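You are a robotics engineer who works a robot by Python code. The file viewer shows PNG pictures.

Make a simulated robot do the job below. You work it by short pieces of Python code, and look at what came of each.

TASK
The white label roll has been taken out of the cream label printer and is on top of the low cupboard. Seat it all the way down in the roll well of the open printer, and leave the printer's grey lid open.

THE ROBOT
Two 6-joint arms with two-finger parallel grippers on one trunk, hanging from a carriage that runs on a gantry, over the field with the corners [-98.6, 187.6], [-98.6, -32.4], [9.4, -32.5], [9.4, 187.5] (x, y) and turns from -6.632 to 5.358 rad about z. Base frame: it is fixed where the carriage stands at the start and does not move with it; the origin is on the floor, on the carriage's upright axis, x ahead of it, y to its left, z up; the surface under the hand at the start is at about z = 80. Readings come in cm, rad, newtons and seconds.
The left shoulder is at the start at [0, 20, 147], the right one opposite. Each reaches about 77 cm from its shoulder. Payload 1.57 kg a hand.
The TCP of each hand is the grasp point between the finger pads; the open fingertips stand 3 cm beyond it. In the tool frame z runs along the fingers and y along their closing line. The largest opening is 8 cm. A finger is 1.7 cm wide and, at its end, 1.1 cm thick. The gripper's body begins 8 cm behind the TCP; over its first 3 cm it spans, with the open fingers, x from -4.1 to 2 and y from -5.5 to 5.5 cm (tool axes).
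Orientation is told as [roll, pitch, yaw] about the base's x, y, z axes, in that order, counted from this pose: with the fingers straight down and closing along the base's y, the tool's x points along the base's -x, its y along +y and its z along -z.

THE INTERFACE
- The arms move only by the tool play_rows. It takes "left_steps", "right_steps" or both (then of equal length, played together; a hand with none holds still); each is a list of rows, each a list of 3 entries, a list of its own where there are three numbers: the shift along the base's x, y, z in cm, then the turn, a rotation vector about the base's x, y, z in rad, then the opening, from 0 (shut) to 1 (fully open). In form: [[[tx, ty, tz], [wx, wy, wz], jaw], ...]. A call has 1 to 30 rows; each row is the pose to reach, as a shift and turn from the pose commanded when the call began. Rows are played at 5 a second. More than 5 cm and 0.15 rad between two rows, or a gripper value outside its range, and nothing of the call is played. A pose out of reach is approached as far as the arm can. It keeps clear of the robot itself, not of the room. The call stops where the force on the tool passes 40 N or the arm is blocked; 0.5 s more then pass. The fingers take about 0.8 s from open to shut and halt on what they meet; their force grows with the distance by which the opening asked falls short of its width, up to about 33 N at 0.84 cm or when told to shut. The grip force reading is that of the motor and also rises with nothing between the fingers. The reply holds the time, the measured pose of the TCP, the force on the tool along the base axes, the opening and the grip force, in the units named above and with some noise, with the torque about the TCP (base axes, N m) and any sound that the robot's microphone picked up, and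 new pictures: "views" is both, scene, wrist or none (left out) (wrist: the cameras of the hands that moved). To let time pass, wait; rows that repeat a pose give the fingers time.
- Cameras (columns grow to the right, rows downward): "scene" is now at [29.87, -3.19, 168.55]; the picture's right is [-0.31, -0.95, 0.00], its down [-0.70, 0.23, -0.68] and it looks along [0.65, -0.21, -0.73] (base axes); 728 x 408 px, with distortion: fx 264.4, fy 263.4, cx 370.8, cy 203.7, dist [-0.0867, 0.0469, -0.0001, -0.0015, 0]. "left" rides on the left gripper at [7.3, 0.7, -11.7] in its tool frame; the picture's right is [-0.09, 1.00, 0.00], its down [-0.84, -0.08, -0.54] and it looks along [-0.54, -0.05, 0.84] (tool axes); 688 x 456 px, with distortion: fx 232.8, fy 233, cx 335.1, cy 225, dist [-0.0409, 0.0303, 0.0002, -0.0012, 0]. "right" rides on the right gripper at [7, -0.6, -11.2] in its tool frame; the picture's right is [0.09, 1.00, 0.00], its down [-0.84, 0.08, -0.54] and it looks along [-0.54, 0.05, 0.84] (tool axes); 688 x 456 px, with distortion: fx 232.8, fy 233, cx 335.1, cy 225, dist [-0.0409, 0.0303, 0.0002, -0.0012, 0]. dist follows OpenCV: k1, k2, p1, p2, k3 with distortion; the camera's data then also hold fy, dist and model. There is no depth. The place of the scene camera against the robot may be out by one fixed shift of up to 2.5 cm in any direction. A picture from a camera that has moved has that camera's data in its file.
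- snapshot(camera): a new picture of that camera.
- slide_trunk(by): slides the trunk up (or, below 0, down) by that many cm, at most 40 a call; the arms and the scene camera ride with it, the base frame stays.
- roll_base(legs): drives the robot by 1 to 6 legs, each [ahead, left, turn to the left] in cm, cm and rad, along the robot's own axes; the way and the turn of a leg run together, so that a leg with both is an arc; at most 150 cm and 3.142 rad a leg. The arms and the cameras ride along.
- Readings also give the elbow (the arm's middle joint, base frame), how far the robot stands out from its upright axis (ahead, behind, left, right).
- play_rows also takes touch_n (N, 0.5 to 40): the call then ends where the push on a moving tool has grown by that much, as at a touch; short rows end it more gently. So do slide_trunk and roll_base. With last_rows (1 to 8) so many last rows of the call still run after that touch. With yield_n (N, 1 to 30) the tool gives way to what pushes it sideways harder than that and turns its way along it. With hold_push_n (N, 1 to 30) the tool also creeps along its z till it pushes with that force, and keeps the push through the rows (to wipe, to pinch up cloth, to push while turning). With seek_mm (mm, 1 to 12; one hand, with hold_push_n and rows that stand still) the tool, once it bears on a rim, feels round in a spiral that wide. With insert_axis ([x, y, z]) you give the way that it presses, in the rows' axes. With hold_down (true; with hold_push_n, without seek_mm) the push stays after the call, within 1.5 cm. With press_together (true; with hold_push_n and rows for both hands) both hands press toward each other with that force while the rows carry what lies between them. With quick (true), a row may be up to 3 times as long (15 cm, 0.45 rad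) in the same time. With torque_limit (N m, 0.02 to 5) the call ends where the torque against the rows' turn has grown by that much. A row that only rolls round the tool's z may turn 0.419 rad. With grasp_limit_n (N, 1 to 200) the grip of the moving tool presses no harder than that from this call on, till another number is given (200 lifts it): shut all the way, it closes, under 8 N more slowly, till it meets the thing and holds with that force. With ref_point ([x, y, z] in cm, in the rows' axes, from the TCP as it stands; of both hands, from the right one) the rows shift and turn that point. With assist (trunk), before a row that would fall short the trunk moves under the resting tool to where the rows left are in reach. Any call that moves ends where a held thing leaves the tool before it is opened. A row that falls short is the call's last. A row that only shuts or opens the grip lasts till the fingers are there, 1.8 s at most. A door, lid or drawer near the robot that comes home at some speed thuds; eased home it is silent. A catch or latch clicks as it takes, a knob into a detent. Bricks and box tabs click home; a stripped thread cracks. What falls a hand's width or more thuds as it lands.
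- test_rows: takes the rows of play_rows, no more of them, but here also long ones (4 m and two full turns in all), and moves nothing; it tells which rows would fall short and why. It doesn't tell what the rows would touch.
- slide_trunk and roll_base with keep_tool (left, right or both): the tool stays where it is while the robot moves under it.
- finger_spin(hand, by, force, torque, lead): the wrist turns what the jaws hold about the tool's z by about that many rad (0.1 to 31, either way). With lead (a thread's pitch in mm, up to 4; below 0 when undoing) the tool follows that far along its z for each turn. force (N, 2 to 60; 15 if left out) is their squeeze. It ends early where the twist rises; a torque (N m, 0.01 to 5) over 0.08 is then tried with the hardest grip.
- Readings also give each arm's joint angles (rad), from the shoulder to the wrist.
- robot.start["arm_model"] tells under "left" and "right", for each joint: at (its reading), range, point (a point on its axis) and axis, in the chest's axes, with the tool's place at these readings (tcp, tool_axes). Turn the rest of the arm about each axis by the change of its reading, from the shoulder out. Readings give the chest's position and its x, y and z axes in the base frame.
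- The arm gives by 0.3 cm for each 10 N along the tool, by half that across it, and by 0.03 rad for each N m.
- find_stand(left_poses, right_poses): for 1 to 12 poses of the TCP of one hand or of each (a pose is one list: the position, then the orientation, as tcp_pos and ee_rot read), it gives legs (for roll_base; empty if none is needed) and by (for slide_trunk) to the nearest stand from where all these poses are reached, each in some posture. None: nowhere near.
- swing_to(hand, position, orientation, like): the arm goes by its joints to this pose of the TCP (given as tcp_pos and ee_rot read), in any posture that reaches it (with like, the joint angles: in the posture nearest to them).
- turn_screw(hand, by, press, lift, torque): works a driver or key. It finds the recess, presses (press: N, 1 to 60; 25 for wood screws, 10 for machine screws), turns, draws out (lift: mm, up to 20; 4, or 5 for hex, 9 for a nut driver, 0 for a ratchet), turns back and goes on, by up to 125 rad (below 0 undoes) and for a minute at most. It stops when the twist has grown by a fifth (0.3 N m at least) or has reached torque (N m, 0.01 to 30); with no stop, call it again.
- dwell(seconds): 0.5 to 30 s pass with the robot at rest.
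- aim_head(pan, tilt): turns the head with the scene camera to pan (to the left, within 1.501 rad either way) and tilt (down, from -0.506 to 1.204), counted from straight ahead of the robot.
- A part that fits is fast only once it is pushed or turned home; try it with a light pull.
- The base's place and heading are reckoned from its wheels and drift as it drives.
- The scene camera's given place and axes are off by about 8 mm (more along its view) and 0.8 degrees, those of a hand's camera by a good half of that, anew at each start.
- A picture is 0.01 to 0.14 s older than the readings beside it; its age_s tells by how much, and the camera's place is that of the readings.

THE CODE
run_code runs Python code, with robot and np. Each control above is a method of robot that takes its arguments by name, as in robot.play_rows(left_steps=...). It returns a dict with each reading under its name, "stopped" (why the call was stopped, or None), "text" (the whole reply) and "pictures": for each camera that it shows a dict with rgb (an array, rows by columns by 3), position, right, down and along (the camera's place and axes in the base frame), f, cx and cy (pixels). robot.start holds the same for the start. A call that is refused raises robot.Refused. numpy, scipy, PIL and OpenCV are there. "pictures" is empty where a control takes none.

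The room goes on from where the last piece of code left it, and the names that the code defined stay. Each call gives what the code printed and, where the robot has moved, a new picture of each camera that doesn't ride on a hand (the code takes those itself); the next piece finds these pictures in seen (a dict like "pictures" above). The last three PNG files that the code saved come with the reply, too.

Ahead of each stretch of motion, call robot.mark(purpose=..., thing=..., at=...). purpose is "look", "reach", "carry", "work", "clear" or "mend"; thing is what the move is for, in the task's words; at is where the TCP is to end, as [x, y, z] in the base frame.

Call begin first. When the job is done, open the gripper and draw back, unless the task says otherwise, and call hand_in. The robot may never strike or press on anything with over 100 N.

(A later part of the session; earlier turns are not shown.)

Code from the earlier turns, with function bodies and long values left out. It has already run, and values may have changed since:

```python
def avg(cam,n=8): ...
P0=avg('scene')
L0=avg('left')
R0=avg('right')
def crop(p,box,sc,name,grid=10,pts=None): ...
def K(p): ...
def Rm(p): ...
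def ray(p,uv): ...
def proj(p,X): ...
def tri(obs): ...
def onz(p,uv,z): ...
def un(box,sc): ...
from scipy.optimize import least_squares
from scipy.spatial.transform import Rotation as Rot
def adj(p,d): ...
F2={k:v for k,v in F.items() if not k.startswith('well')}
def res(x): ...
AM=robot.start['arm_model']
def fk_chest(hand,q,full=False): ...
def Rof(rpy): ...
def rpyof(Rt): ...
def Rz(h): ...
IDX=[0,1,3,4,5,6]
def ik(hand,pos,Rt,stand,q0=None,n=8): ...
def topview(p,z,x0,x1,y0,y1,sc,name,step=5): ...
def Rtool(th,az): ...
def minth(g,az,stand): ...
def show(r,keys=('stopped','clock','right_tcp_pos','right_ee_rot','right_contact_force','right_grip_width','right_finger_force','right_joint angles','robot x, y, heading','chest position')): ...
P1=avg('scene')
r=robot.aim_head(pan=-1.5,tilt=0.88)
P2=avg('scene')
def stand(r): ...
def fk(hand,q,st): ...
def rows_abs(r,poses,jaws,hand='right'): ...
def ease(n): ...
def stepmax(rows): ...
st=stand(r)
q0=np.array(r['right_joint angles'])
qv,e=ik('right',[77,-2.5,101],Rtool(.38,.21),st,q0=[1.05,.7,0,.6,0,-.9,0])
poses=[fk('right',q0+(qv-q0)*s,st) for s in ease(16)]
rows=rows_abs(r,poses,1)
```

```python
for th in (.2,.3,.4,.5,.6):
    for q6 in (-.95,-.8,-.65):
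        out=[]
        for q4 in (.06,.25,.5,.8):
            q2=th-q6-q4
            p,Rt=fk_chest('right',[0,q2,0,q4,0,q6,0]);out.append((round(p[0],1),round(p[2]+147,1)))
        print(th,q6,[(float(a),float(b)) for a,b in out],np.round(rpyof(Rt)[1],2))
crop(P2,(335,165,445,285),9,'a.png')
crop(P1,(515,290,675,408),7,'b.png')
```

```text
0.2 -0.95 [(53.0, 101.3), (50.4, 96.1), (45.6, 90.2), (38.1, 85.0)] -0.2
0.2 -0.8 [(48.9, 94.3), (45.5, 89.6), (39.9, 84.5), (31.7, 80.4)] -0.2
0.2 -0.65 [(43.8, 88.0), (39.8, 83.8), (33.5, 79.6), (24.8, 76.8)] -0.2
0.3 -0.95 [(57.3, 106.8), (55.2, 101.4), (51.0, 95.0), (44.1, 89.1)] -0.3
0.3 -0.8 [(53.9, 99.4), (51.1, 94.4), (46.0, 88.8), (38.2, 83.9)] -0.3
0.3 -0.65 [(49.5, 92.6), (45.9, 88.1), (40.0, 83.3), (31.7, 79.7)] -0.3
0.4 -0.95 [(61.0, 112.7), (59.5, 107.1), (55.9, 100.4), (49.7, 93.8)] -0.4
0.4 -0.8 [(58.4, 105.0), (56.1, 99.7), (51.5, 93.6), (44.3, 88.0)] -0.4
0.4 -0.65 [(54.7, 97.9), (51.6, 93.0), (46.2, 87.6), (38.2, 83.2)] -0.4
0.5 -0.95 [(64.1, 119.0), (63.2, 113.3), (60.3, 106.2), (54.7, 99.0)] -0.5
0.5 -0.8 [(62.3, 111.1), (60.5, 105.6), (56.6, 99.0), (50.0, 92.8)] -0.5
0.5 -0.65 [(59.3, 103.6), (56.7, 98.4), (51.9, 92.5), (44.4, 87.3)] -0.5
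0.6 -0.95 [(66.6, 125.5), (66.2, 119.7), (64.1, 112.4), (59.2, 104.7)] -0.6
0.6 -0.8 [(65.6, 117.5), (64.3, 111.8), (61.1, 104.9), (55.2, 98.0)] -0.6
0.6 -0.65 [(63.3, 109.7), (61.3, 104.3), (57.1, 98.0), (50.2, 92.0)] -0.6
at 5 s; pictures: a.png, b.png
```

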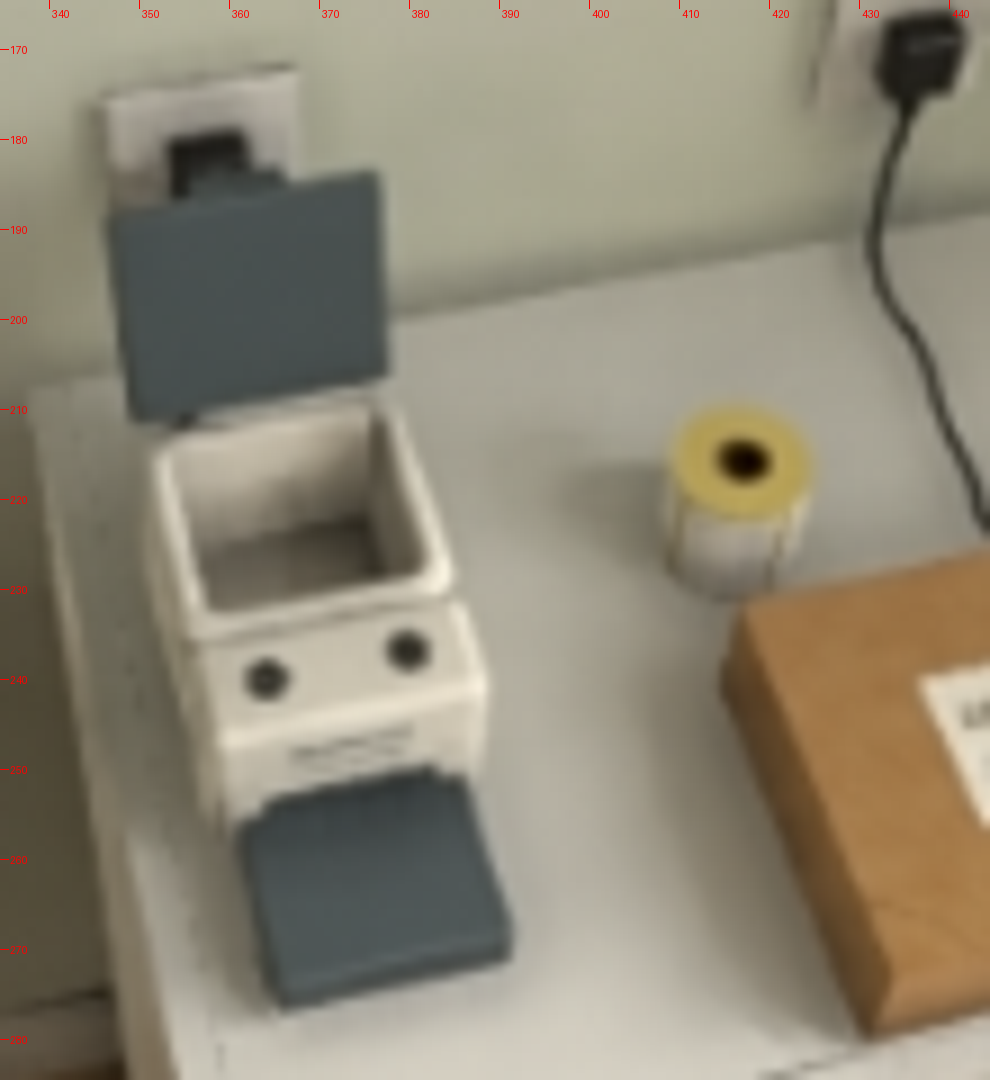

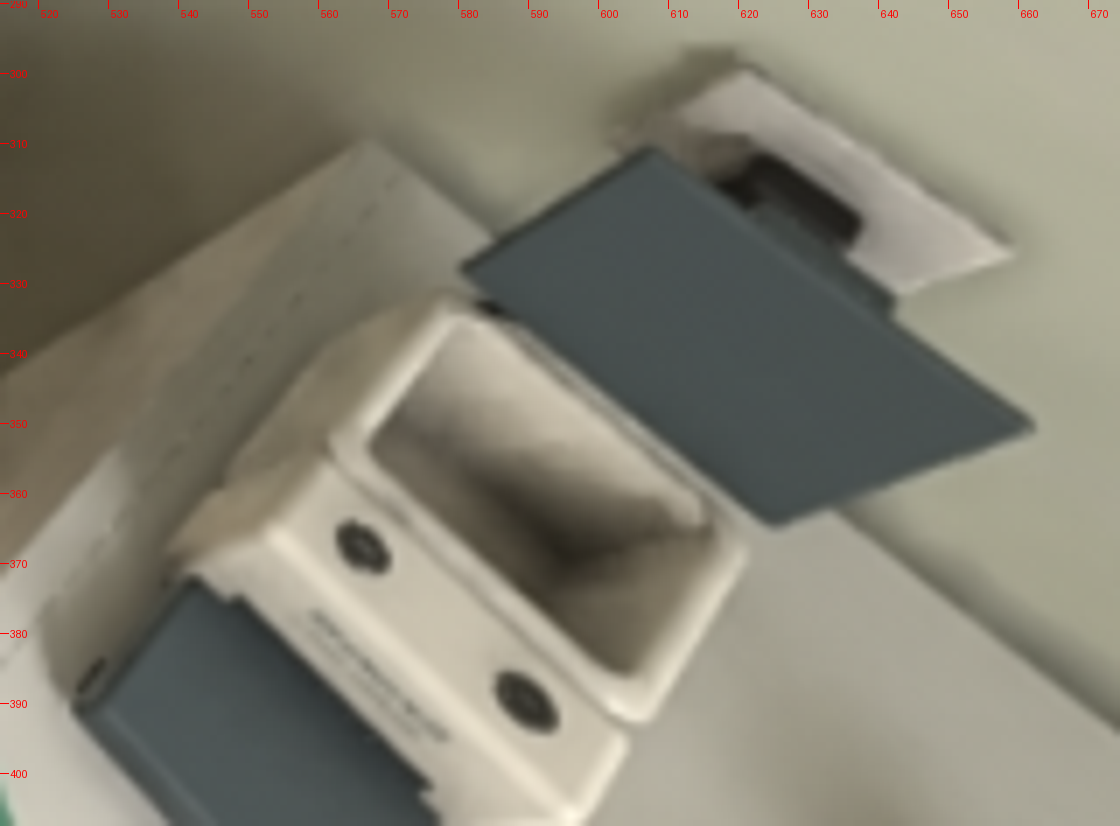

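```python
qv=np.array([1.255-.17,.33+.94-.36,0,.36,0,-.94,0])
poses=[]
for s in ease(17):
    q=q0+(qv-q0)*s**1.6;q[0]=q0[0]+(qv[0]-q0[0])*s;poses.append(fk('right',q,st))
rows=rows_abs(r,poses,1);print(stepmax(rows));print(np.array([p for p,_ in poses])[::2])
t=robot.test_rows(right_steps=rows)['text'];print(t)
if t.startswith('every'):
    robot.mark(purpose='reach',thing='white label roll',at=poses[-1][0].tolist())
    r=robot.play_rows(right_steps=rows);show(r)
    R1=avg('right');crop(R1,(0,0,688,456),2,'r.png',50)
```

```text
(np.float64(4.6496656276382575), np.float64(0.09698015271518008))
[[ 46.094  35.6   111.731]
 [ 51.25   33.942 111.013]
 [ 57.824  31.302 109.532]
 [ 65.053  27.285 107.397]
 [ 71.941  21.682 104.942]
 [ 77.433  14.776 102.627]
 [ 80.816   7.423 100.86 ]
 [ 82.098   0.808  99.828]
 [ 82.03   -3.987  99.423]]
every row is in reach
stopped None
clock 9.5
right_tcp_pos [81.95, -4.0, 99.38]
right_ee_rot [-0.001, -0.331, 0.171]
right_contact_force [0.3, 0.6, -1.1]
right_grip_width 8.02
right_finger_force 0.1
right_joint angles [1.086, 0.976, 0.0, 0.201, 0.0, -0.845, -0.002]
robot x, y, heading [8.92, -7.1, 1.255]
chest position [9.12, -7.05, 146.8]
at 10 s; pictures: scene, r.png
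```

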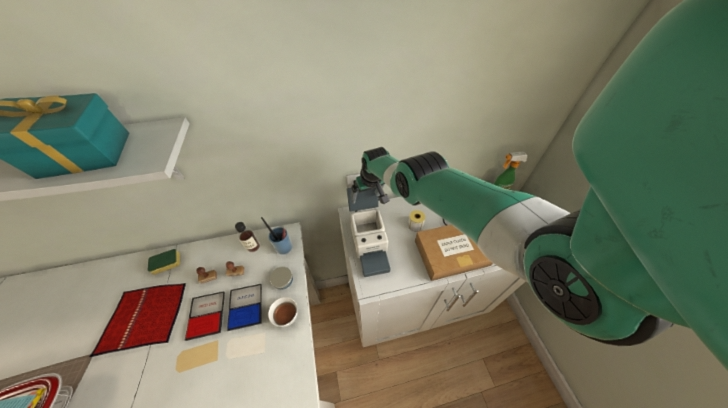

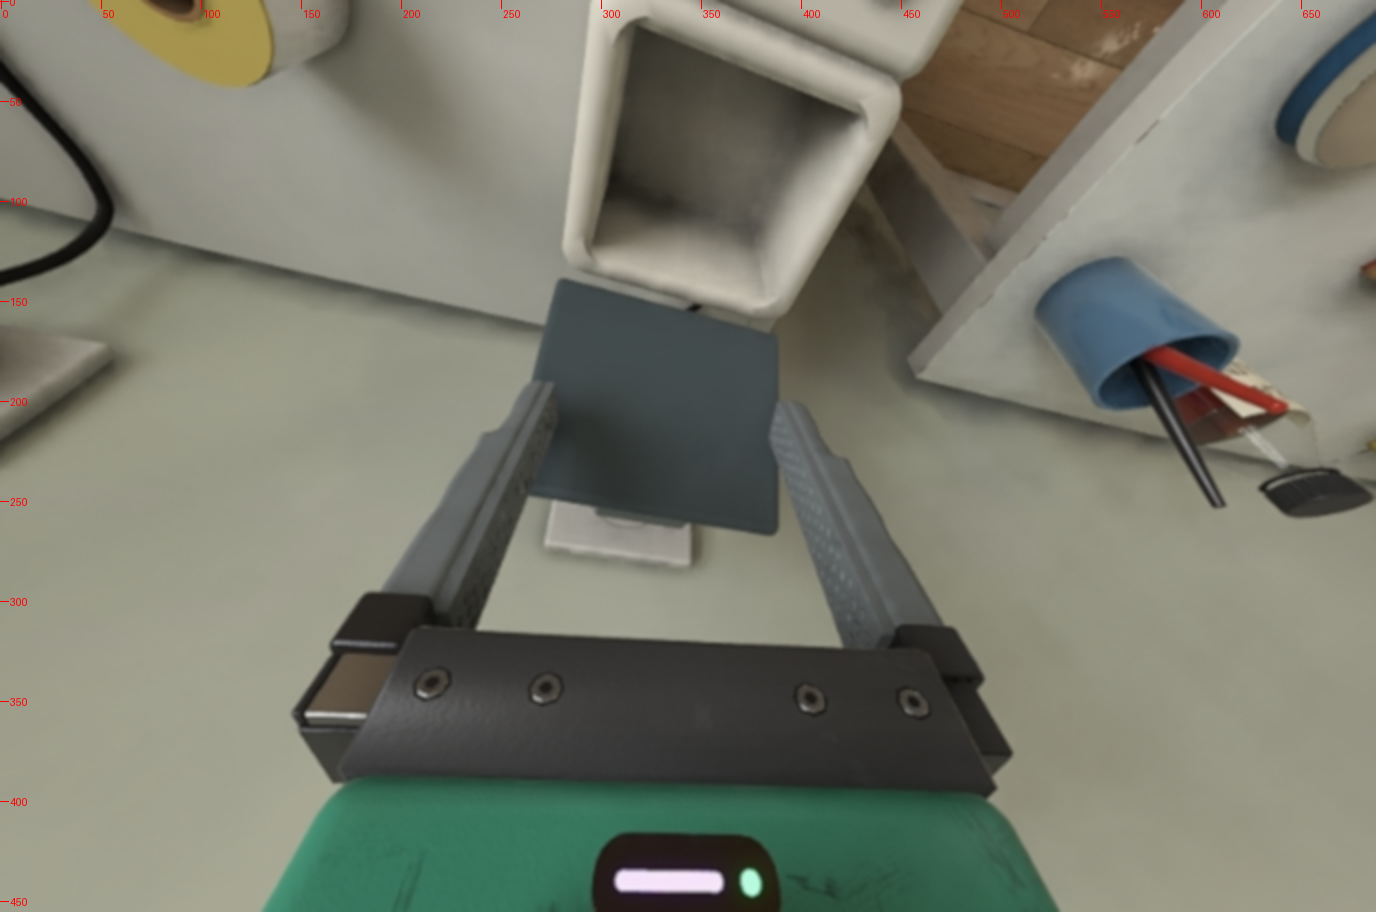

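```python
crop(R1,(250,0,480,280),4.5,'r.png')
crop(R1,(40,0,190,60),8,'l.png')
topview(R1,88.8,70,88,-13,6,50,'b.png',1)
print({k:v for k,v in R1.items() if k!='rgb'})
```

```text
{'position': array([ 72.06,  -6.3 , 107.86]), 'right': array([-0.256,  0.966, -0.03 ]), 'down': array([0.593, 0.181, 0.784]), 'along': array([ 0.763,  0.182, -0.62 ]), 'f': 232.8, 'cx': 335.1, 'cy': 225.0, 'fy': 233.0, 'dist': array([-0.041,  0.03 ,  0.   , -0.001,  0.   ]), 'model': 'radial', 'age_s': 0.028}
at 10 s; pictures: r.png, l.png, b.png
```

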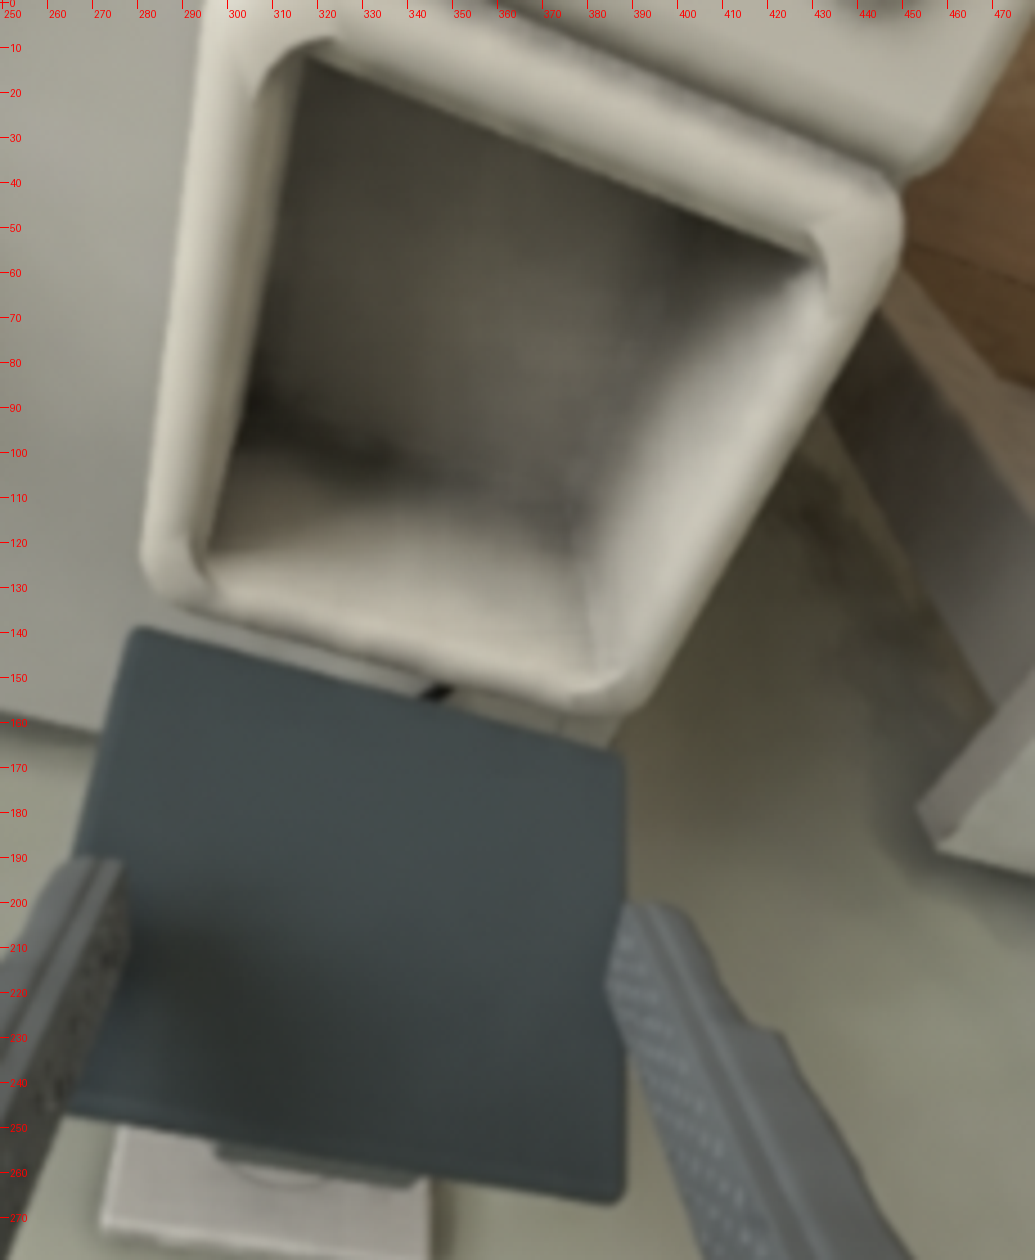

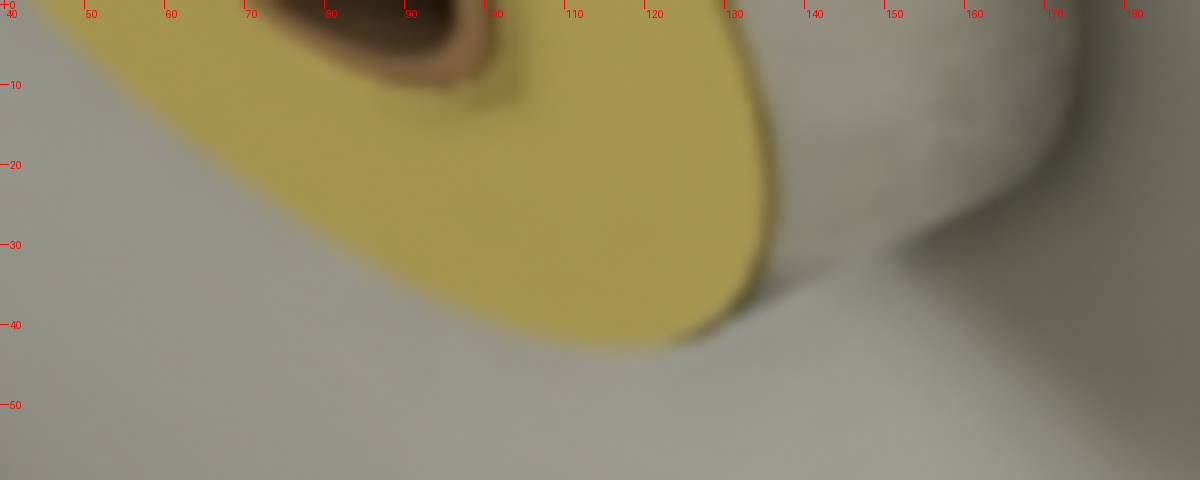

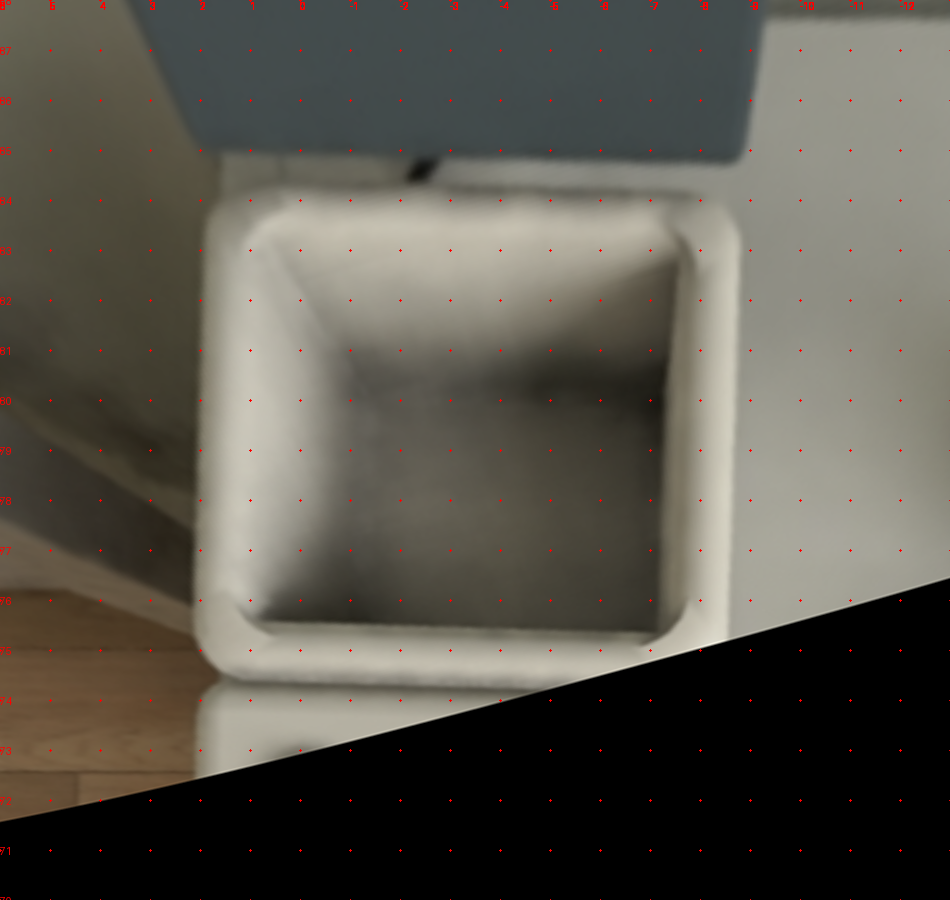

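```python
crop(R0,(190,175,300,325),8,'a.png')
crop(R0,(370,185,480,335),8,'b.png')
crop(R0,(195,325,475,370),5,'c.png')
```

```text
at 10 s; pictures: a.png, b.png, c.png
```

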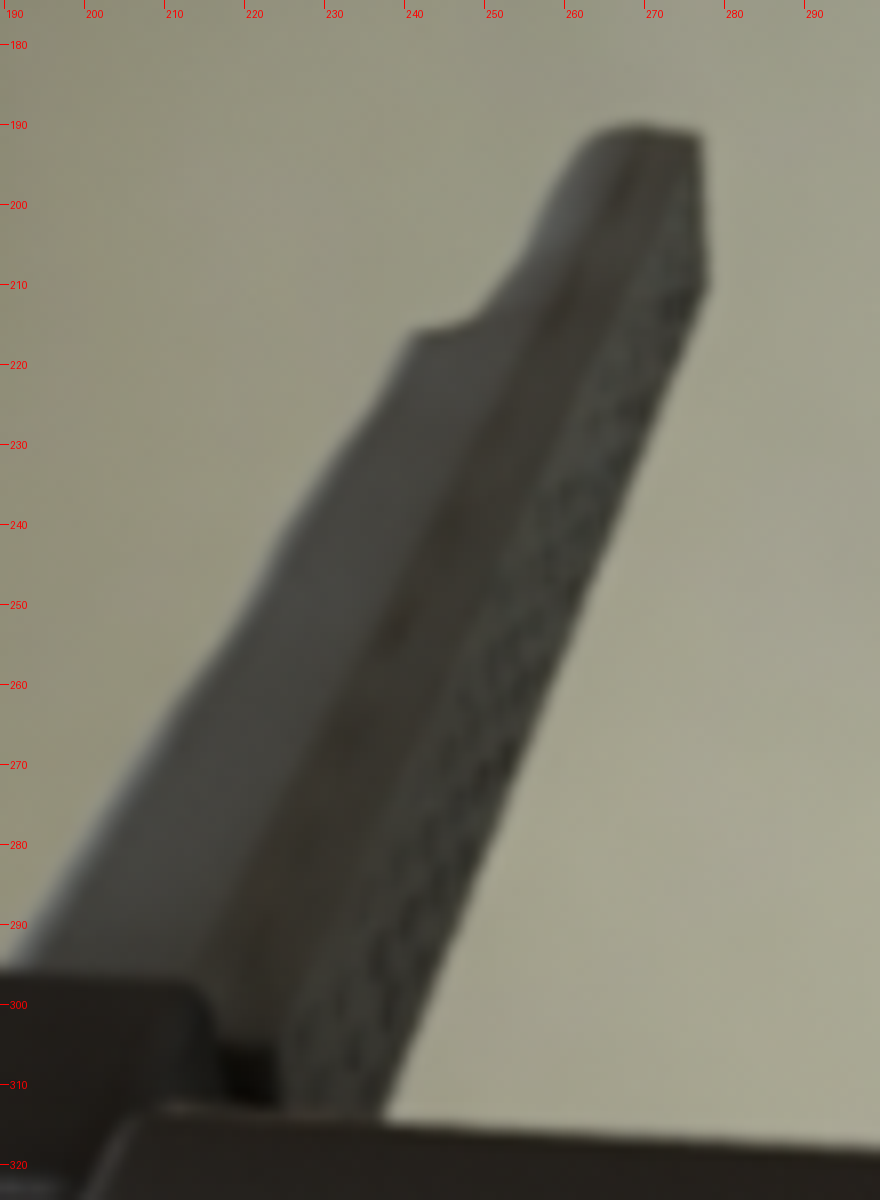

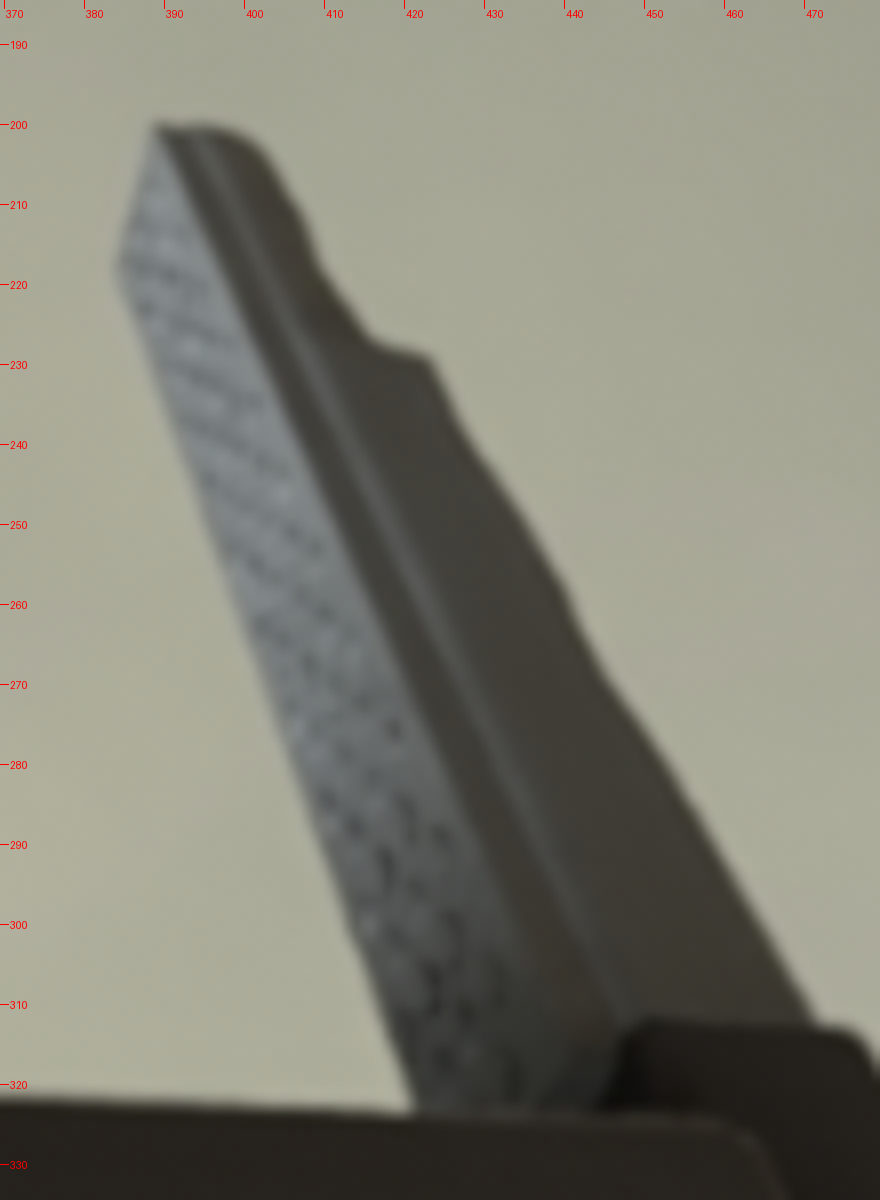

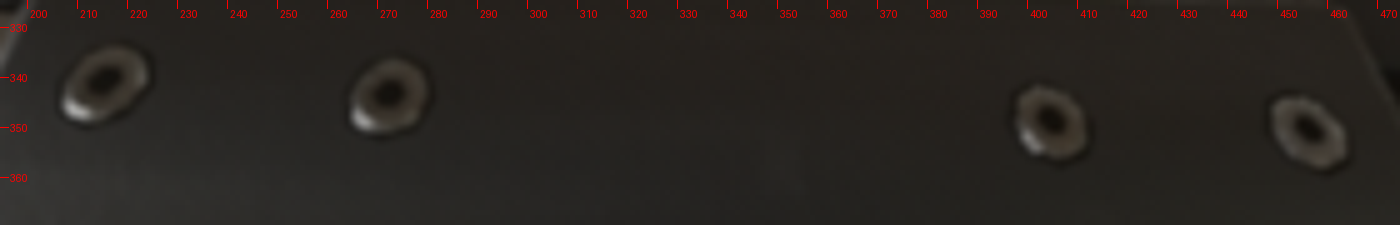

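```python
def totool(p,r):
    Rt=Rof(r['right_ee_rot']);q=dict(p);q['position']=Rt.T@(p['position']-np.array(r['right_tcp_pos']));q['right'],q['down'],q['along']=Rm(p)@Rt;return q
CT=totool(R1,r);print(CT['position'],Rm(CT))
A_=un((190,175),8);B_=un((370,185),8);C_=un((195,325),5)
def onp(p,uv,ax,v):
    o,d=ray(p,uv);return o+d*(v-o[ax])/d[ax]
for u,y in ((A_(704,131),-4),(A_(711,288),-4),(A_(385,1120),-4),(B_(153,121),4),(B_(114,270),4),(B_(412,1108),4)): print(onp(CT,u,1,y))
def adjc(p,d):
    q=dict(p);R=Rm(p);q['position']=np.asarray(p['position'],float)+R.T@d[:3]
    q['right'],q['down'],q['along']=Rot.from_rotvec(d[3:6]).as_matrix()@R;return q
def drift(p,d):
    q=dict(p);c=np.array([9.,-7,0]);q['position']=Rz(d[2])@(p['position']-c)+c+[d[0],d[1],0];q['right'],q['down'],q['along']=Rm(p)@Rz(d[2]).T;return q
S2=un((335,165),9);S1=un((515,290),7);Q1=un((250,0),4.5)
OBS={k:dict(P0=v[0],L0=v[1],R0=v[2]) for k,v in F2.items()}
for k,v in dict(rolltop=S2(743,460),btnL=S2(267,679),btnR=S2(408,651),lidTL=S2(109,214),lidTR=S2(380,171),lidBL=S2(133,424),lidBR=S2(390,376),parcel=S2(741,603)).items(): OBS[k]['P2']=v
for k,v in dict(btnL=S1(363,547),btnR=S1(527,701),lidTL=S1(652,148),lidTR=S1(1038,426),lidBL=S1(465,272),lidBR=S1(773,531)).items(): OBS[k]['P1']=v
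for k,v in dict(lidBR=Q1(133,622),lidBL=Q1(627,755),lidTL=Q1(624,1206)).items(): OBS[k]['R1']=v
IM=dict(P0=P0,L0=L0,R0=R0,P1=P1,P2=P2,R1=R1)
def cams(x):
    out={}
    for n,p in IM.items():
        q=adjc(p,{'P':x[0:6],'L':x[6:12],'R':x[12:18]}[n[0]])
        out[n]=drift(q,x[18:21]) if n[1:]=='0' else q
    return out
def ba():
    keys=list(OBS);X0=np.array([tri([(IM[n],u) for n,u in OBS[k].items()])[0] for k in keys])
    def res(x):
        C=cams(x);X=x[24:].reshape(-1,3);rr=[]
        for n,c in C.items():
            ii=[i for i,k in enumerate(keys) if n in OBS[k]]
            if ii: rr+=list(((proj(c,X[ii])-np.array([OBS[keys[i]][n] for i in ii]))/(1.0 if n[0]=='R' and n!='R0' else .5)).ravel())
        ct=adjc(CT,x[12:18]);w,zt,g=x[21:24]
        rr+=list(((proj(ct,[[w,-g,zt],[-w,-g,zt],[w,g,zt],[-w,g,zt]])-np.array([A_(704,131),A_(711,288),B_(153,121),B_(114,270)]))/.6).ravel())
        rr+=[(w-.8)/.1,(zt-3)/.1,(g-4)/.04]
        rr+=list(x[0:3]/1.3)+list(x[3:6]/0.01)+list(x[6:9]/0.4)+list(x[9:12]/0.007)+list(x[12:15]/0.4)+list(x[15:18]/0.007)+list(x[18:20]/.5)+[x[20]/.02]
        return np.array(rr)
    o=least_squares(res,np.r_[np.zeros(21),.8,3,4,X0.ravel()])
    print(o.cost,o.x[:24].reshape(4,6))
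    for k,X in zip(keys,o.x[24:].reshape(-1,3)): print(k,X)
    return o.x
xb=ba();C=cams(xb);CTa=adjc(CT,xb[12:18])
print('finger outline')
for u in (A_(590,135),A_(525,250),A_(475,318),A_(412,332),A_(280,545),A_(175,705),B_(265,150),B_(322,265),B_(372,338),B_(432,358),B_(565,585)): print(onp(CTa,u,0,.75))
topview(C['R1'],88.3,70,88,-13,6,50,'b.png',1)
```

```text
[  6.831  -0.595 -11.314] [[ 0.092  0.996 -0.001]
 [-0.837  0.077 -0.542]
 [-0.539  0.051  0.841]]
[-0.376 -4.     3.787]
[-1.973 -4.     3.796]
[-2.218 -4.    -4.987]
[-0.373  4.     3.882]
[-2.027  4.     3.988]
[-1.854  4.    -5.157]
25.764723556105288 [[ 0.201  2.08   0.576 -0.002 -0.012 -0.005]
 [-0.156 -0.058  0.731  0.002  0.008 -0.001]
 [-0.046 -0.455 -1.16  -0.005 -0.009 -0.011]
 [-0.203  0.705 -0.009  0.788  3.009  3.965]]
rolltop [ 77.592 -23.056  86.206]
btnL [70.469 -0.607 89.026]
btnR [70.404 -6.171 89.009]
lidTL [86.174  1.754 99.064]
lidTR [86.052 -9.076 98.967]
lidBL [83.529  1.846 89.364]
lidBR [83.287 -8.961 89.314]
parcel [ 70.936 -20.33   86.062]
finger outline
[ 0.75  -4.907  2.874]
[ 0.75  -4.884  0.743]
[ 0.75  -4.953 -0.319]
[ 0.75  -5.323 -0.569]
[ 0.75  -5.295 -3.086]
[ 0.75  -5.309 -4.51 ]
[0.75  4.919 2.612]
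[0.75  4.852 0.603]
[ 0.75   4.928 -0.457]
[ 0.75   5.318 -0.683]
[ 0.75   5.296 -3.253]
at 10 s; pictures: b.png
```

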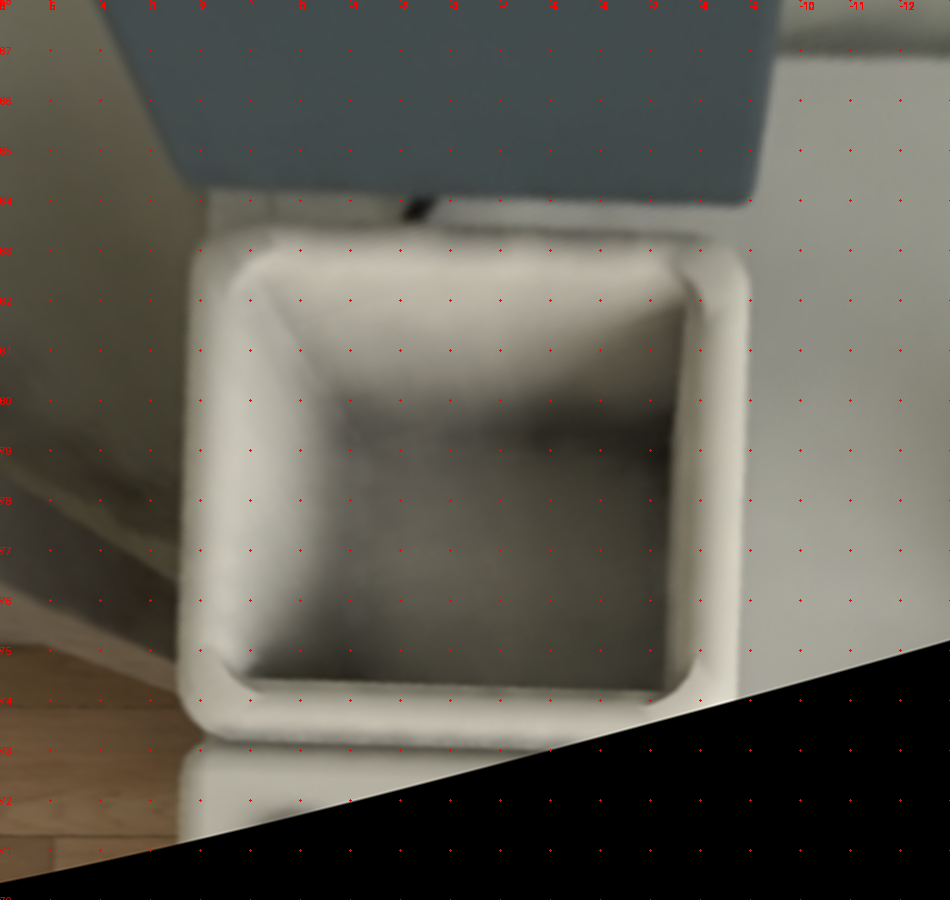

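```python
P3=avg('scene')
Rt=Rof(r['right_ee_rot']);tp=np.array(r['right_tcp_pos'])
P3a=adjc(P3,xb[:6])
crop(P3,(340,135,430,215),11,'a.png',10,proj(P3a,[tp+Rt@v for v in ([6.83,-.6,-11.3],[0,4.5,3],[0,-4.5,3],[2,5.5,-8],[-4.1,5.5,-8],[8.83,-.6,-11.3])]))
crop(P2,(180,280,320,370),8,'b.png')
def zr(g,Rt,q0):
    ok=[]
    for z in np.arange(130,150,1.):
        q,e=ik('right',np.array(g),Rt,(st[0],st[1],st[2],z),q0=q0,n=1)
        if e<.05: ok.append((z,q))
    return ([float(a) for a,_ in ok],ok[len(ok)//2][1]) if ok else None
FL=Rz(np.pi)
Rp=Rtool(.72,-.1);print('pick',zr(np.array([77.8,-23.1,84.2])-1.6*Rp[:,2],Rp,[1.45,.3,0,1.1,0,-.7,0]))
for az in (-.5,-.7):
    Rl=Rtool(.85,az)@FL;print('lay',az,zr(np.array([77.3,-22,83])-1.6*Rl[:,2],Rl,[1.3,.3,0,1.1,-.6,-.7,-2.2]))
    for th in (.3,.4,.5):
        Rg=Rtool(th,az+np.pi/2);print(' regrasp',th,zr(np.array([78,-22.5,83])-4*Rg[:,2],Rg,[1.55,.7,0,.5,.4,-.8,-1.2]))
```

```text
pick ([132.0, 133.0, 134.0, 135.0, 136.0, 137.0, 138.0, 139.0, 140.0, 141.0, 142.0, 143.0], array([ 1.494,  0.312,  0.   ,  1.061,  0.149, -0.664, -0.223]))
lay -0.5 ([130.0, 131.0, 132.0, 133.0, 134.0, 135.0, 136.0, 137.0, 138.0, 139.0, 140.0, 141.0], array([ 1.257,  0.268,  0.   ,  1.065, -0.636, -0.649, -2.266]))
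 regrasp 0.3 None
 regrasp 0.4 None
 regrasp 0.5 None
lay -0.7 ([132.0, 133.0, 134.0, 135.0, 136.0, 137.0, 138.0, 139.0], array([ 1.173,  0.365,  0.   ,  0.912, -0.837, -0.794, -1.9  ]))
 regrasp 0.3 None
 regrasp 0.4 None
 regrasp 0.5 None
at 10 s; pictures: a.png, b.png
```

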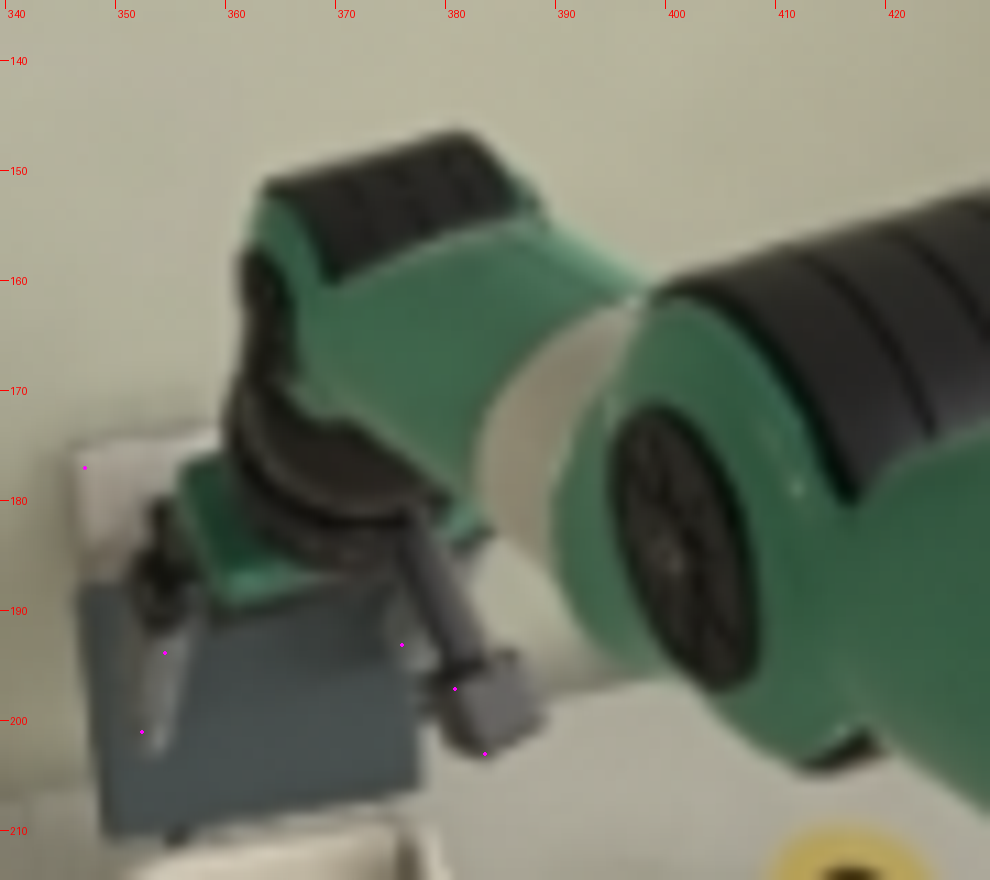

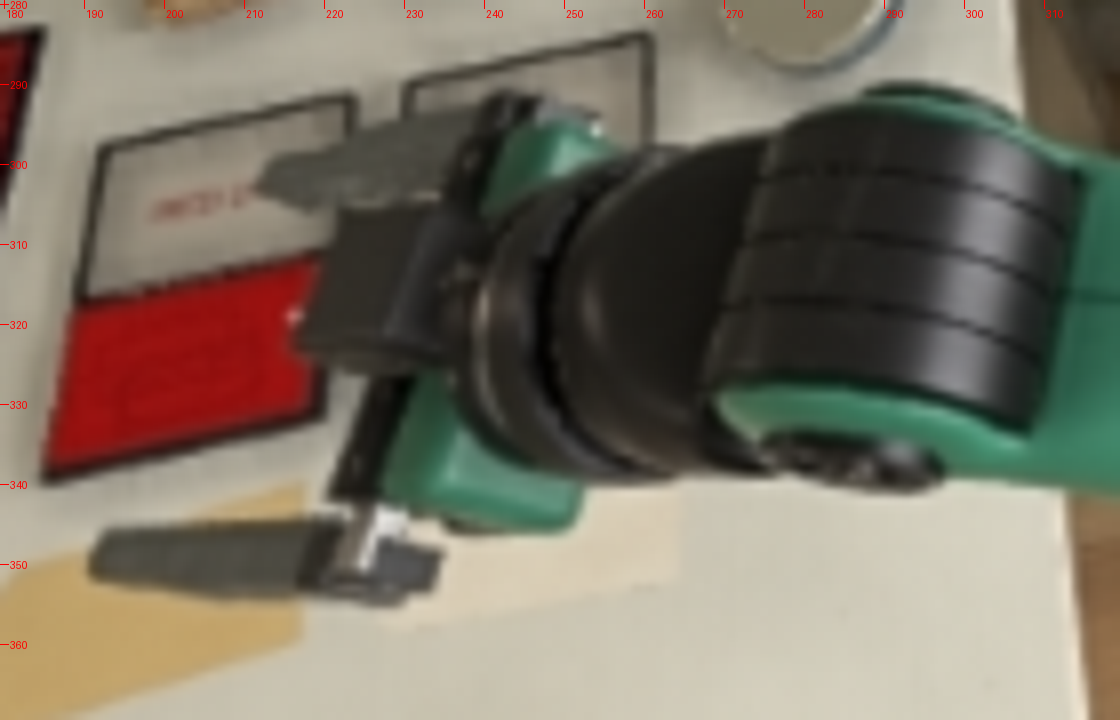

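```python
def ikz(pos,Rt,q0,q4min=.12,q6min=-.93):
    rg=np.array(AM['right']['range'])[IDX].copy();rg[2,0]=q4min;rg[4,0]=q6min
    lo=np.r_[rg[:,0],120];hi=np.r_[rg[:,1],155]
    def f(v):
        q=np.zeros(7);q[IDX]=v[:6];p,Rr=fk('right',q,(st[0],st[1],st[2],v[6]))
        return np.r_[p-pos,20*Rot.from_matrix(Rr@Rt.T).as_rotvec()]
    o=least_squares(f,np.clip(np.r_[np.array(q0)[IDX],140],lo+1e-3,hi-1e-3),bounds=(lo,hi),max_nfev=40)
    return np.linalg.norm(o.fun),o.x
def boxpts(lo,hi,n=5):
    return np.stack(np.meshgrid(*[np.linspace(a,b,n) for a,b in zip(lo,hi)]),-1).reshape(-1,3)
def cyl(rad,z0,z1): return np.array([[rad*np.cos(a),rad*np.sin(a),z] for a in np.arange(0,6.28,.4) for z in np.linspace(z0,z1,6)])
def handpts(w):
    h=w/2
    return dict(fing=np.r_[boxpts([-1,h,-8],[1,h+1.35,3]),boxpts([-1,-h-1.35,-8],[1,-h,3])],rail=boxpts([-2.4,-5.7,-13],[2.2,5.7,-8],7),block=boxpts([-4.1,-2.2,-11],[0,2.2,-8]),wrist=cyl(4.5,-26,-12.5),cam=boxpts([5.6,-2,-14],[9.2,.9,-10.5]))
BOX=dict(parcel=([52,-46,79.9],[71.4,-20.2,86.15]),printer=([67.2,-9.1,79.9],[83.6,2.4,89.1]),tray=([59,-8.3,79.9],[68,2,82.5]),lid=([83.3,-9.2,89],[87.5,2.2,100.5]),top=([50,-75,0],[96,6,79.9]))
def clear(p,Rt,w=8):
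    out={}
    for b,(lo,hi) in BOX.items():
        best=(99,'')
        for n,P in handpts(w).items():
            X=P@Rt.T+p;d=np.maximum(np.array(lo)-X,X-np.array(hi));v=(np.linalg.norm(np.maximum(d,0),axis=1)+np.minimum(d.max(1),0)).min()
            best=min(best,(round(float(v),1),n))
        out[b]=best
    return out
for th in (.65,.72):
    Rp=Rtool(th,-.2);print(th,clear(np.array([77.8,-23.1,84.3])-1.7*Rp[:,2],Rp))
for (x,y,az) in ((76,-21,-.7),(75,-20,-.6),(74,-19.5,-.6),(73,-18.5,-.5),(72,-17.5,-.4),(70,-16.5,-.35),(69,-16,-.3)):
    Rl=Rtool(.87,az)@FL;pl=np.array([x,y,83])-1.7*Rl[:,2]-1.3*np.array([np.cos(az),np.sin(az),0])
    print(x,y,az,clear(pl,Rl,7.4))
    for th in (.15,.3,.45):
        Rg=Rtool(th,az+np.pi/2);pg=np.array([x,y,83])-4*Rg[:,2];e,v=ikz(pg,Rg,[1.55,.7,0,.5,.4,-.8,-1.2])
        print('    ',th,round(e,2),v,min((c[0],k) for k,c in clear(pg,Rg).items()))
```

```text
0.65 {'parcel': (2.2, 'fing'), 'printer': (7.1, 'rail'), 'tray': (11.8, 'rail'), 'lid': (10.2, 'fing'), 'top': (2.8, 'fing')}
0.72 {'parcel': (1.3, 'cam'), 'printer': (6.9, 'rail'), 'tray': (11.2, 'rail'), 'lid': (10.2, 'fing'), 'top': (2.8, 'fing')}
76 -21 -0.7 {'parcel': (-1.2, 'fing'), 'printer': (-0.1, 'rail'), 'tray': (5.2, 'block'), 'lid': (9.2, 'fing'), 'top': (1.5, 'fing')}
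     0.15 1.85 [  1.482   0.938   0.121   0.163  -0.916  -1.177 137.895] (0.9, 'parcel')
     0.3 0.36 [  1.563   0.913   0.121   0.343  -0.928  -1.369 139.059] (0.3, 'parcel')
     0.45 0.87 [  1.634   0.88    0.12    0.541  -0.897  -1.563 138.548] (-0.1, 'parcel')
75 -20 -0.6 {'parcel': (-1.8, 'fing'), 'printer': (-0.3, 'rail'), 'tray': (5.0, 'block'), 'lid': (9.9, 'fing'), 'top': (1.5, 'fing')}
     0.15 1.07 [  1.472   0.903   0.123   0.167  -0.929  -1.279 140.423] (1.2, 'parcel')
     0.3 1.05 [  1.549   0.895   0.121   0.352  -0.915  -1.461 139.188] (0.8, 'parcel')
     0.45 1.77 [  1.622   0.882   0.121   0.541  -0.925  -1.639 137.768] (0.4, 'parcel')
74 -19.5 -0.6 {'parcel': (-2.1, 'fing'), 'printer': (-0.5, 'rail'), 'tray': (4.7, 'block'), 'lid': (10.4, 'fing'), 'top': (1.5, 'fing')}
     0.15 1.02 [  1.466   0.896   0.121   0.168  -0.926  -1.275 140.087] (1.7, 'parcel')
     0.3 0.35 [  1.55    0.865   0.121   0.36   -0.909  -1.475 141.127] (1.3, 'parcel')
     0.45 0.17 [  1.636   0.842   0.12    0.558  -0.93   -1.682 140.765] (0.9, 'parcel')
73 -18.5 -0.5 {'parcel': (-1.7, 'fing'), 'printer': (-0.0, 'rail'), 'tray': (4.6, 'block'), 'lid': (10.9, 'fing'), 'top': (1.5, 'fing')}
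     0.15 1.6 [  1.452   0.895   0.12    0.174  -0.93   -1.361 140.064] (2.3, 'parcel')
     0.3 1.33 [  1.533   0.863   0.123   0.362  -0.917  -1.556 140.401] (1.8, 'parcel')
     0.45 0.57 [  1.62    0.823   0.121   0.554  -0.93   -1.763 141.53 ] (1.4, 'parcel')
72 -17.5 -0.4 {'parcel': (-1.7, 'fing'), 'printer': (0.9, 'fing'), 'tray': (3.7, 'fing'), 'lid': (11.5, 'fing'), 'top': (1.5, 'fing')}
     0.15 1.27 [  1.434   0.826   0.172   0.176  -0.93   -1.446 141.923] (2.9, 'parcel')
     0.3 0.7 [  1.524   0.84    0.121   0.368  -0.93   -1.655 141.803] (2.4, 'parcel')
     0.45 2.17 [  1.596   0.815   0.126   0.552  -0.92   -1.833 140.335] (1.9, 'parcel')
70 -16.5 -0.35 {'parcel': (-1.2, 'fing'), 'printer': (0.9, 'fing'), 'tray': (2.6, 'fing'), 'lid': (13.1, 'fing'), 'top': (1.5, 'fing')}
     0.15 0.17 [  1.425   0.817   0.121   0.185  -0.925  -1.502 143.993] (2.1, 'parcel')
     0.3 0.07 [  1.517   0.788   0.136   0.373  -0.93   -1.707 144.135] (1.7, 'parcel')
     0.45 2.29 [  1.59    0.785   0.124   0.556  -0.92   -1.888 141.54 ] (1.5, 'parcel')
69 -16 -0.3 {'parcel': (-0.7, 'fing'), 'printer': (1.0, 'fing'), 'tray': (2.1, 'fing'), 'lid': (14.0, 'fing'), 'top': (1.5, 'fing')}
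     0.15 0.2 [  1.418   0.793   0.122   0.19   -0.909  -1.551 144.962] (1.9, 'parcel')
     0.3 0.1 [  1.513   0.776   0.12    0.379  -0.916  -1.763 144.825] (1.3, 'parcel')
     0.45 3.37 [  1.581   0.785   0.12    0.548  -0.93   -1.922 140.608] (0.9, 'parcel')
at 10 s; pictures: none, as the robot has not moved
```

```python
m=AM['right'];E_=np.array(m['point'][3])[[0,2]];W_=np.array(m['point'][5])[[0,2]]
l1=np.linalg.norm(E_);l2=np.linalg.norm(W_-E_);lt=np.linalg.norm(np.array(m['tcp'])-m['point'][5])
a1=np.arctan2(E_[1],E_[0]);a2=np.arctan2(*(W_-E_)[::-1]);a3=np.arctan2(m['axis'][4][2],m['axis'][4][0])
def aik(p,Rt,z):
    sh=Rz(st[2])@[0,-19.96,0]+[st[0],st[1],z];w=p-lt*Rt[:,2]-sh
    az=np.arctan2(w[1],w[0]);d=np.linalg.norm(w);el=np.arcsin(w[2]/d)
    if d>l1+l2-.02: return None
    b=np.arccos((d*d-l1*l1-l2*l2)/(2*l1*l2));e1=el-np.arctan2(l2*np.sin(b),l1+l2*np.cos(b));e3=e1+b+a3-a2
    f=np.array([np.cos(e3)*np.cos(az),np.cos(e3)*np.sin(az),np.sin(e3)])
    return dict(q1=st[2]-az,q4=m['at'][3]+b-(a2-a1),q6=-np.arccos(f@Rt[:,2]))
def zrange(p,Rt,lim=-.94):
    ok=[z for z in np.arange(120,155.5,.25) if (s:=aik(p,Rt,z)) and s['q6']>lim and s['q1']<1.85]
    return (float(ok[0]),float(ok[-1])) if ok else None
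def cmin(p,Rt,w): return min((c[0],k,c[1]) for k,c in clear(p,Rt,w).items() if k!='top')
out=[]
for flip,th2,off in ((1,.87,1.0),(0,.62,1.7)):
  for x in (76,78,80):
    for y in (-17,-20,-23,-26):
      for az in (-1.3,-1.1,-.9,-.7,.3,.5,.7,.9):
        Rl=Rtool(th2,az)@(FL if flip else np.eye(3));pl=np.array([x,y,83])-1.8*Rl[:,2]-off*np.array([np.cos(az),np.sin(az),0])
        z1=zrange(pl,Rl)
        if not z1: continue
        c=cmin(pl,Rl,7.4)
        if c[0]<.8: continue
        gs=[]
        for th in (.3,.45,.6):
            Rg=Rtool(th,az+(np.pi/2 if az<0 else -np.pi/2));pg=np.array([x,y,83])-4*Rg[:,2];z2=zrange(pg,Rg)
            if z2: gs.append((th,z2,cmin(pg,Rg,8)[0]))
        if gs: print(flip,x,y,az,z1,c,gs)
```

```text
0 76 -17 0.7 (140.0, 141.0) (1.5, 'parcel', 'cam') [(0.45, (142.0, 142.5), 0.2), (0.6, (141.5, 142.25), 0.2)]
0 78 -17 0.7 (138.25, 139.0) (1.5, 'parcel', 'cam') [(0.45, (140.0, 140.0), 1.6), (0.6, (139.75, 140.25), 0.7)]
0 80 -17 0.7 (136.5, 136.75) (1.5, 'parcel', 'cam') [(0.6, (137.75, 137.75), 0.7)]
at 10 s; pictures: none, as the robot has not moved
```

```python
from scipy.spatial.transform import Slerp
from scipy.interpolate import PchipInterpolator
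def path(way,n):
    P=np.array([w[0] for w in way],float);Rr=Rot.from_matrix([w[1] for w in way])
    d=np.maximum(np.linalg.norm(np.diff(P,axis=0),axis=1)/3.,(Rr[1:]*Rr[:-1].inv()).magnitude()/.12)
    t=np.r_[0,np.cumsum(d)];t/=t[-1];s=np.clip(ease(n),0,1)
    return list(zip(PchipInterpolator(t,P)(s),Slerp(t,Rr)(s).as_matrix()))
def cur(r): return np.array(r['right_tcp_pos']),Rof(r['right_ee_rot'])
Rl=Rtool(.89,-.12)@FL;pl=np.array([64.5,-13.9,83])-1.7*Rl[:,2]-1.0*np.array([1,-.12,0])
print('lay',zrange(pl,Rl),clear(pl,Rl,7.1),ik('right',pl,Rl,(st[0],st[1],st[2],141.5),q0=[1.3,.1,0,1.3,-.2,-.6,-2.8],n=1))
Rg=Rtool(0,-.12+np.pi/2);print('regrasp',zrange(np.array([64.5,-13.9,86.9]),Rg),zrange(np.array([64.5,-13.9,90.5]),Rg))
Rp=Rtool(.68,-.2);pp=np.array([77.8,-23.1,84.2])-1.7*Rp[:,2];print('pick',zrange(pp,Rp),zrange(pp+[0,0,5.5],Rp))
poses=path([cur(r),([79,-15,96.3],Rtool(.52,-.03)),(pp+[0,0,5.5],Rp)],9)
rows=rows_abs(r,poses,1);print(stepmax(rows),[cmin(p,Q,8) for p,Q in poses],[zrange(p,Q) for p,Q in poses])
t=robot.test_rows(right_steps=rows)['text'];print(t)
if t.startswith('every') and min(cmin(p,Q,8)[0] for p,Q in poses)>1:
    robot.mark(purpose='reach',thing='white label roll',at=poses[-1][0].tolist())
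    r=robot.play_rows(right_steps=rows);show(r)
    R2=avg('right');crop(R2,(0,0,688,456),2,'r.png',50)
```

```text
lay (125.75, 149.75) {'parcel': (1.4, 'fing'), 'printer': (1.5, 'fing'), 'tray': (0.7, 'fing'), 'lid': (18.6, 'fing'), 'top': (1.5, 'fing')} (array([ 1.152, -0.211,  0.   ,  1.346, -0.6  , -0.308, -2.422]), np.float64(2.4571767542062938e-14))
regrasp (149.5, 149.5) None
pick (133.5, 144.0) (139.0, 149.5)
(np.float64(2.9066674098369756), np.float64(0.06988714828827321)) [(0.0, 'lid', 'fing'), (0.7, 'lid', 'fing'), (1.1, 'lid', 'fing'), (1.5, 'lid', 'fing'), (2.1, 'lid', 'fing'), (4.1, 'lid', 'fing'), (5.8, 'printer', 'fing'), (6.5, 'parcel', 'fing'), (5.5, 'parcel', 'fing')] [(148.25, 148.5), (149.0, 150.25), (149.0, 151.5), (148.5, 152.25), (147.0, 152.5), (145.25, 152.25), (142.75, 151.25), (140.75, 150.25), (139.0, 149.5)]
right hand would fall short: row 1, 2, 3, 4, 5, 6 (row 1: joint 5 at its end (1 is at the shoulder); short by 0.8 cm and 0.017 rad; another posture of the arm reaches the last pose; with assist the robot looks for a place from which the rows are in reach)
at 10 s; pictures: scene
```

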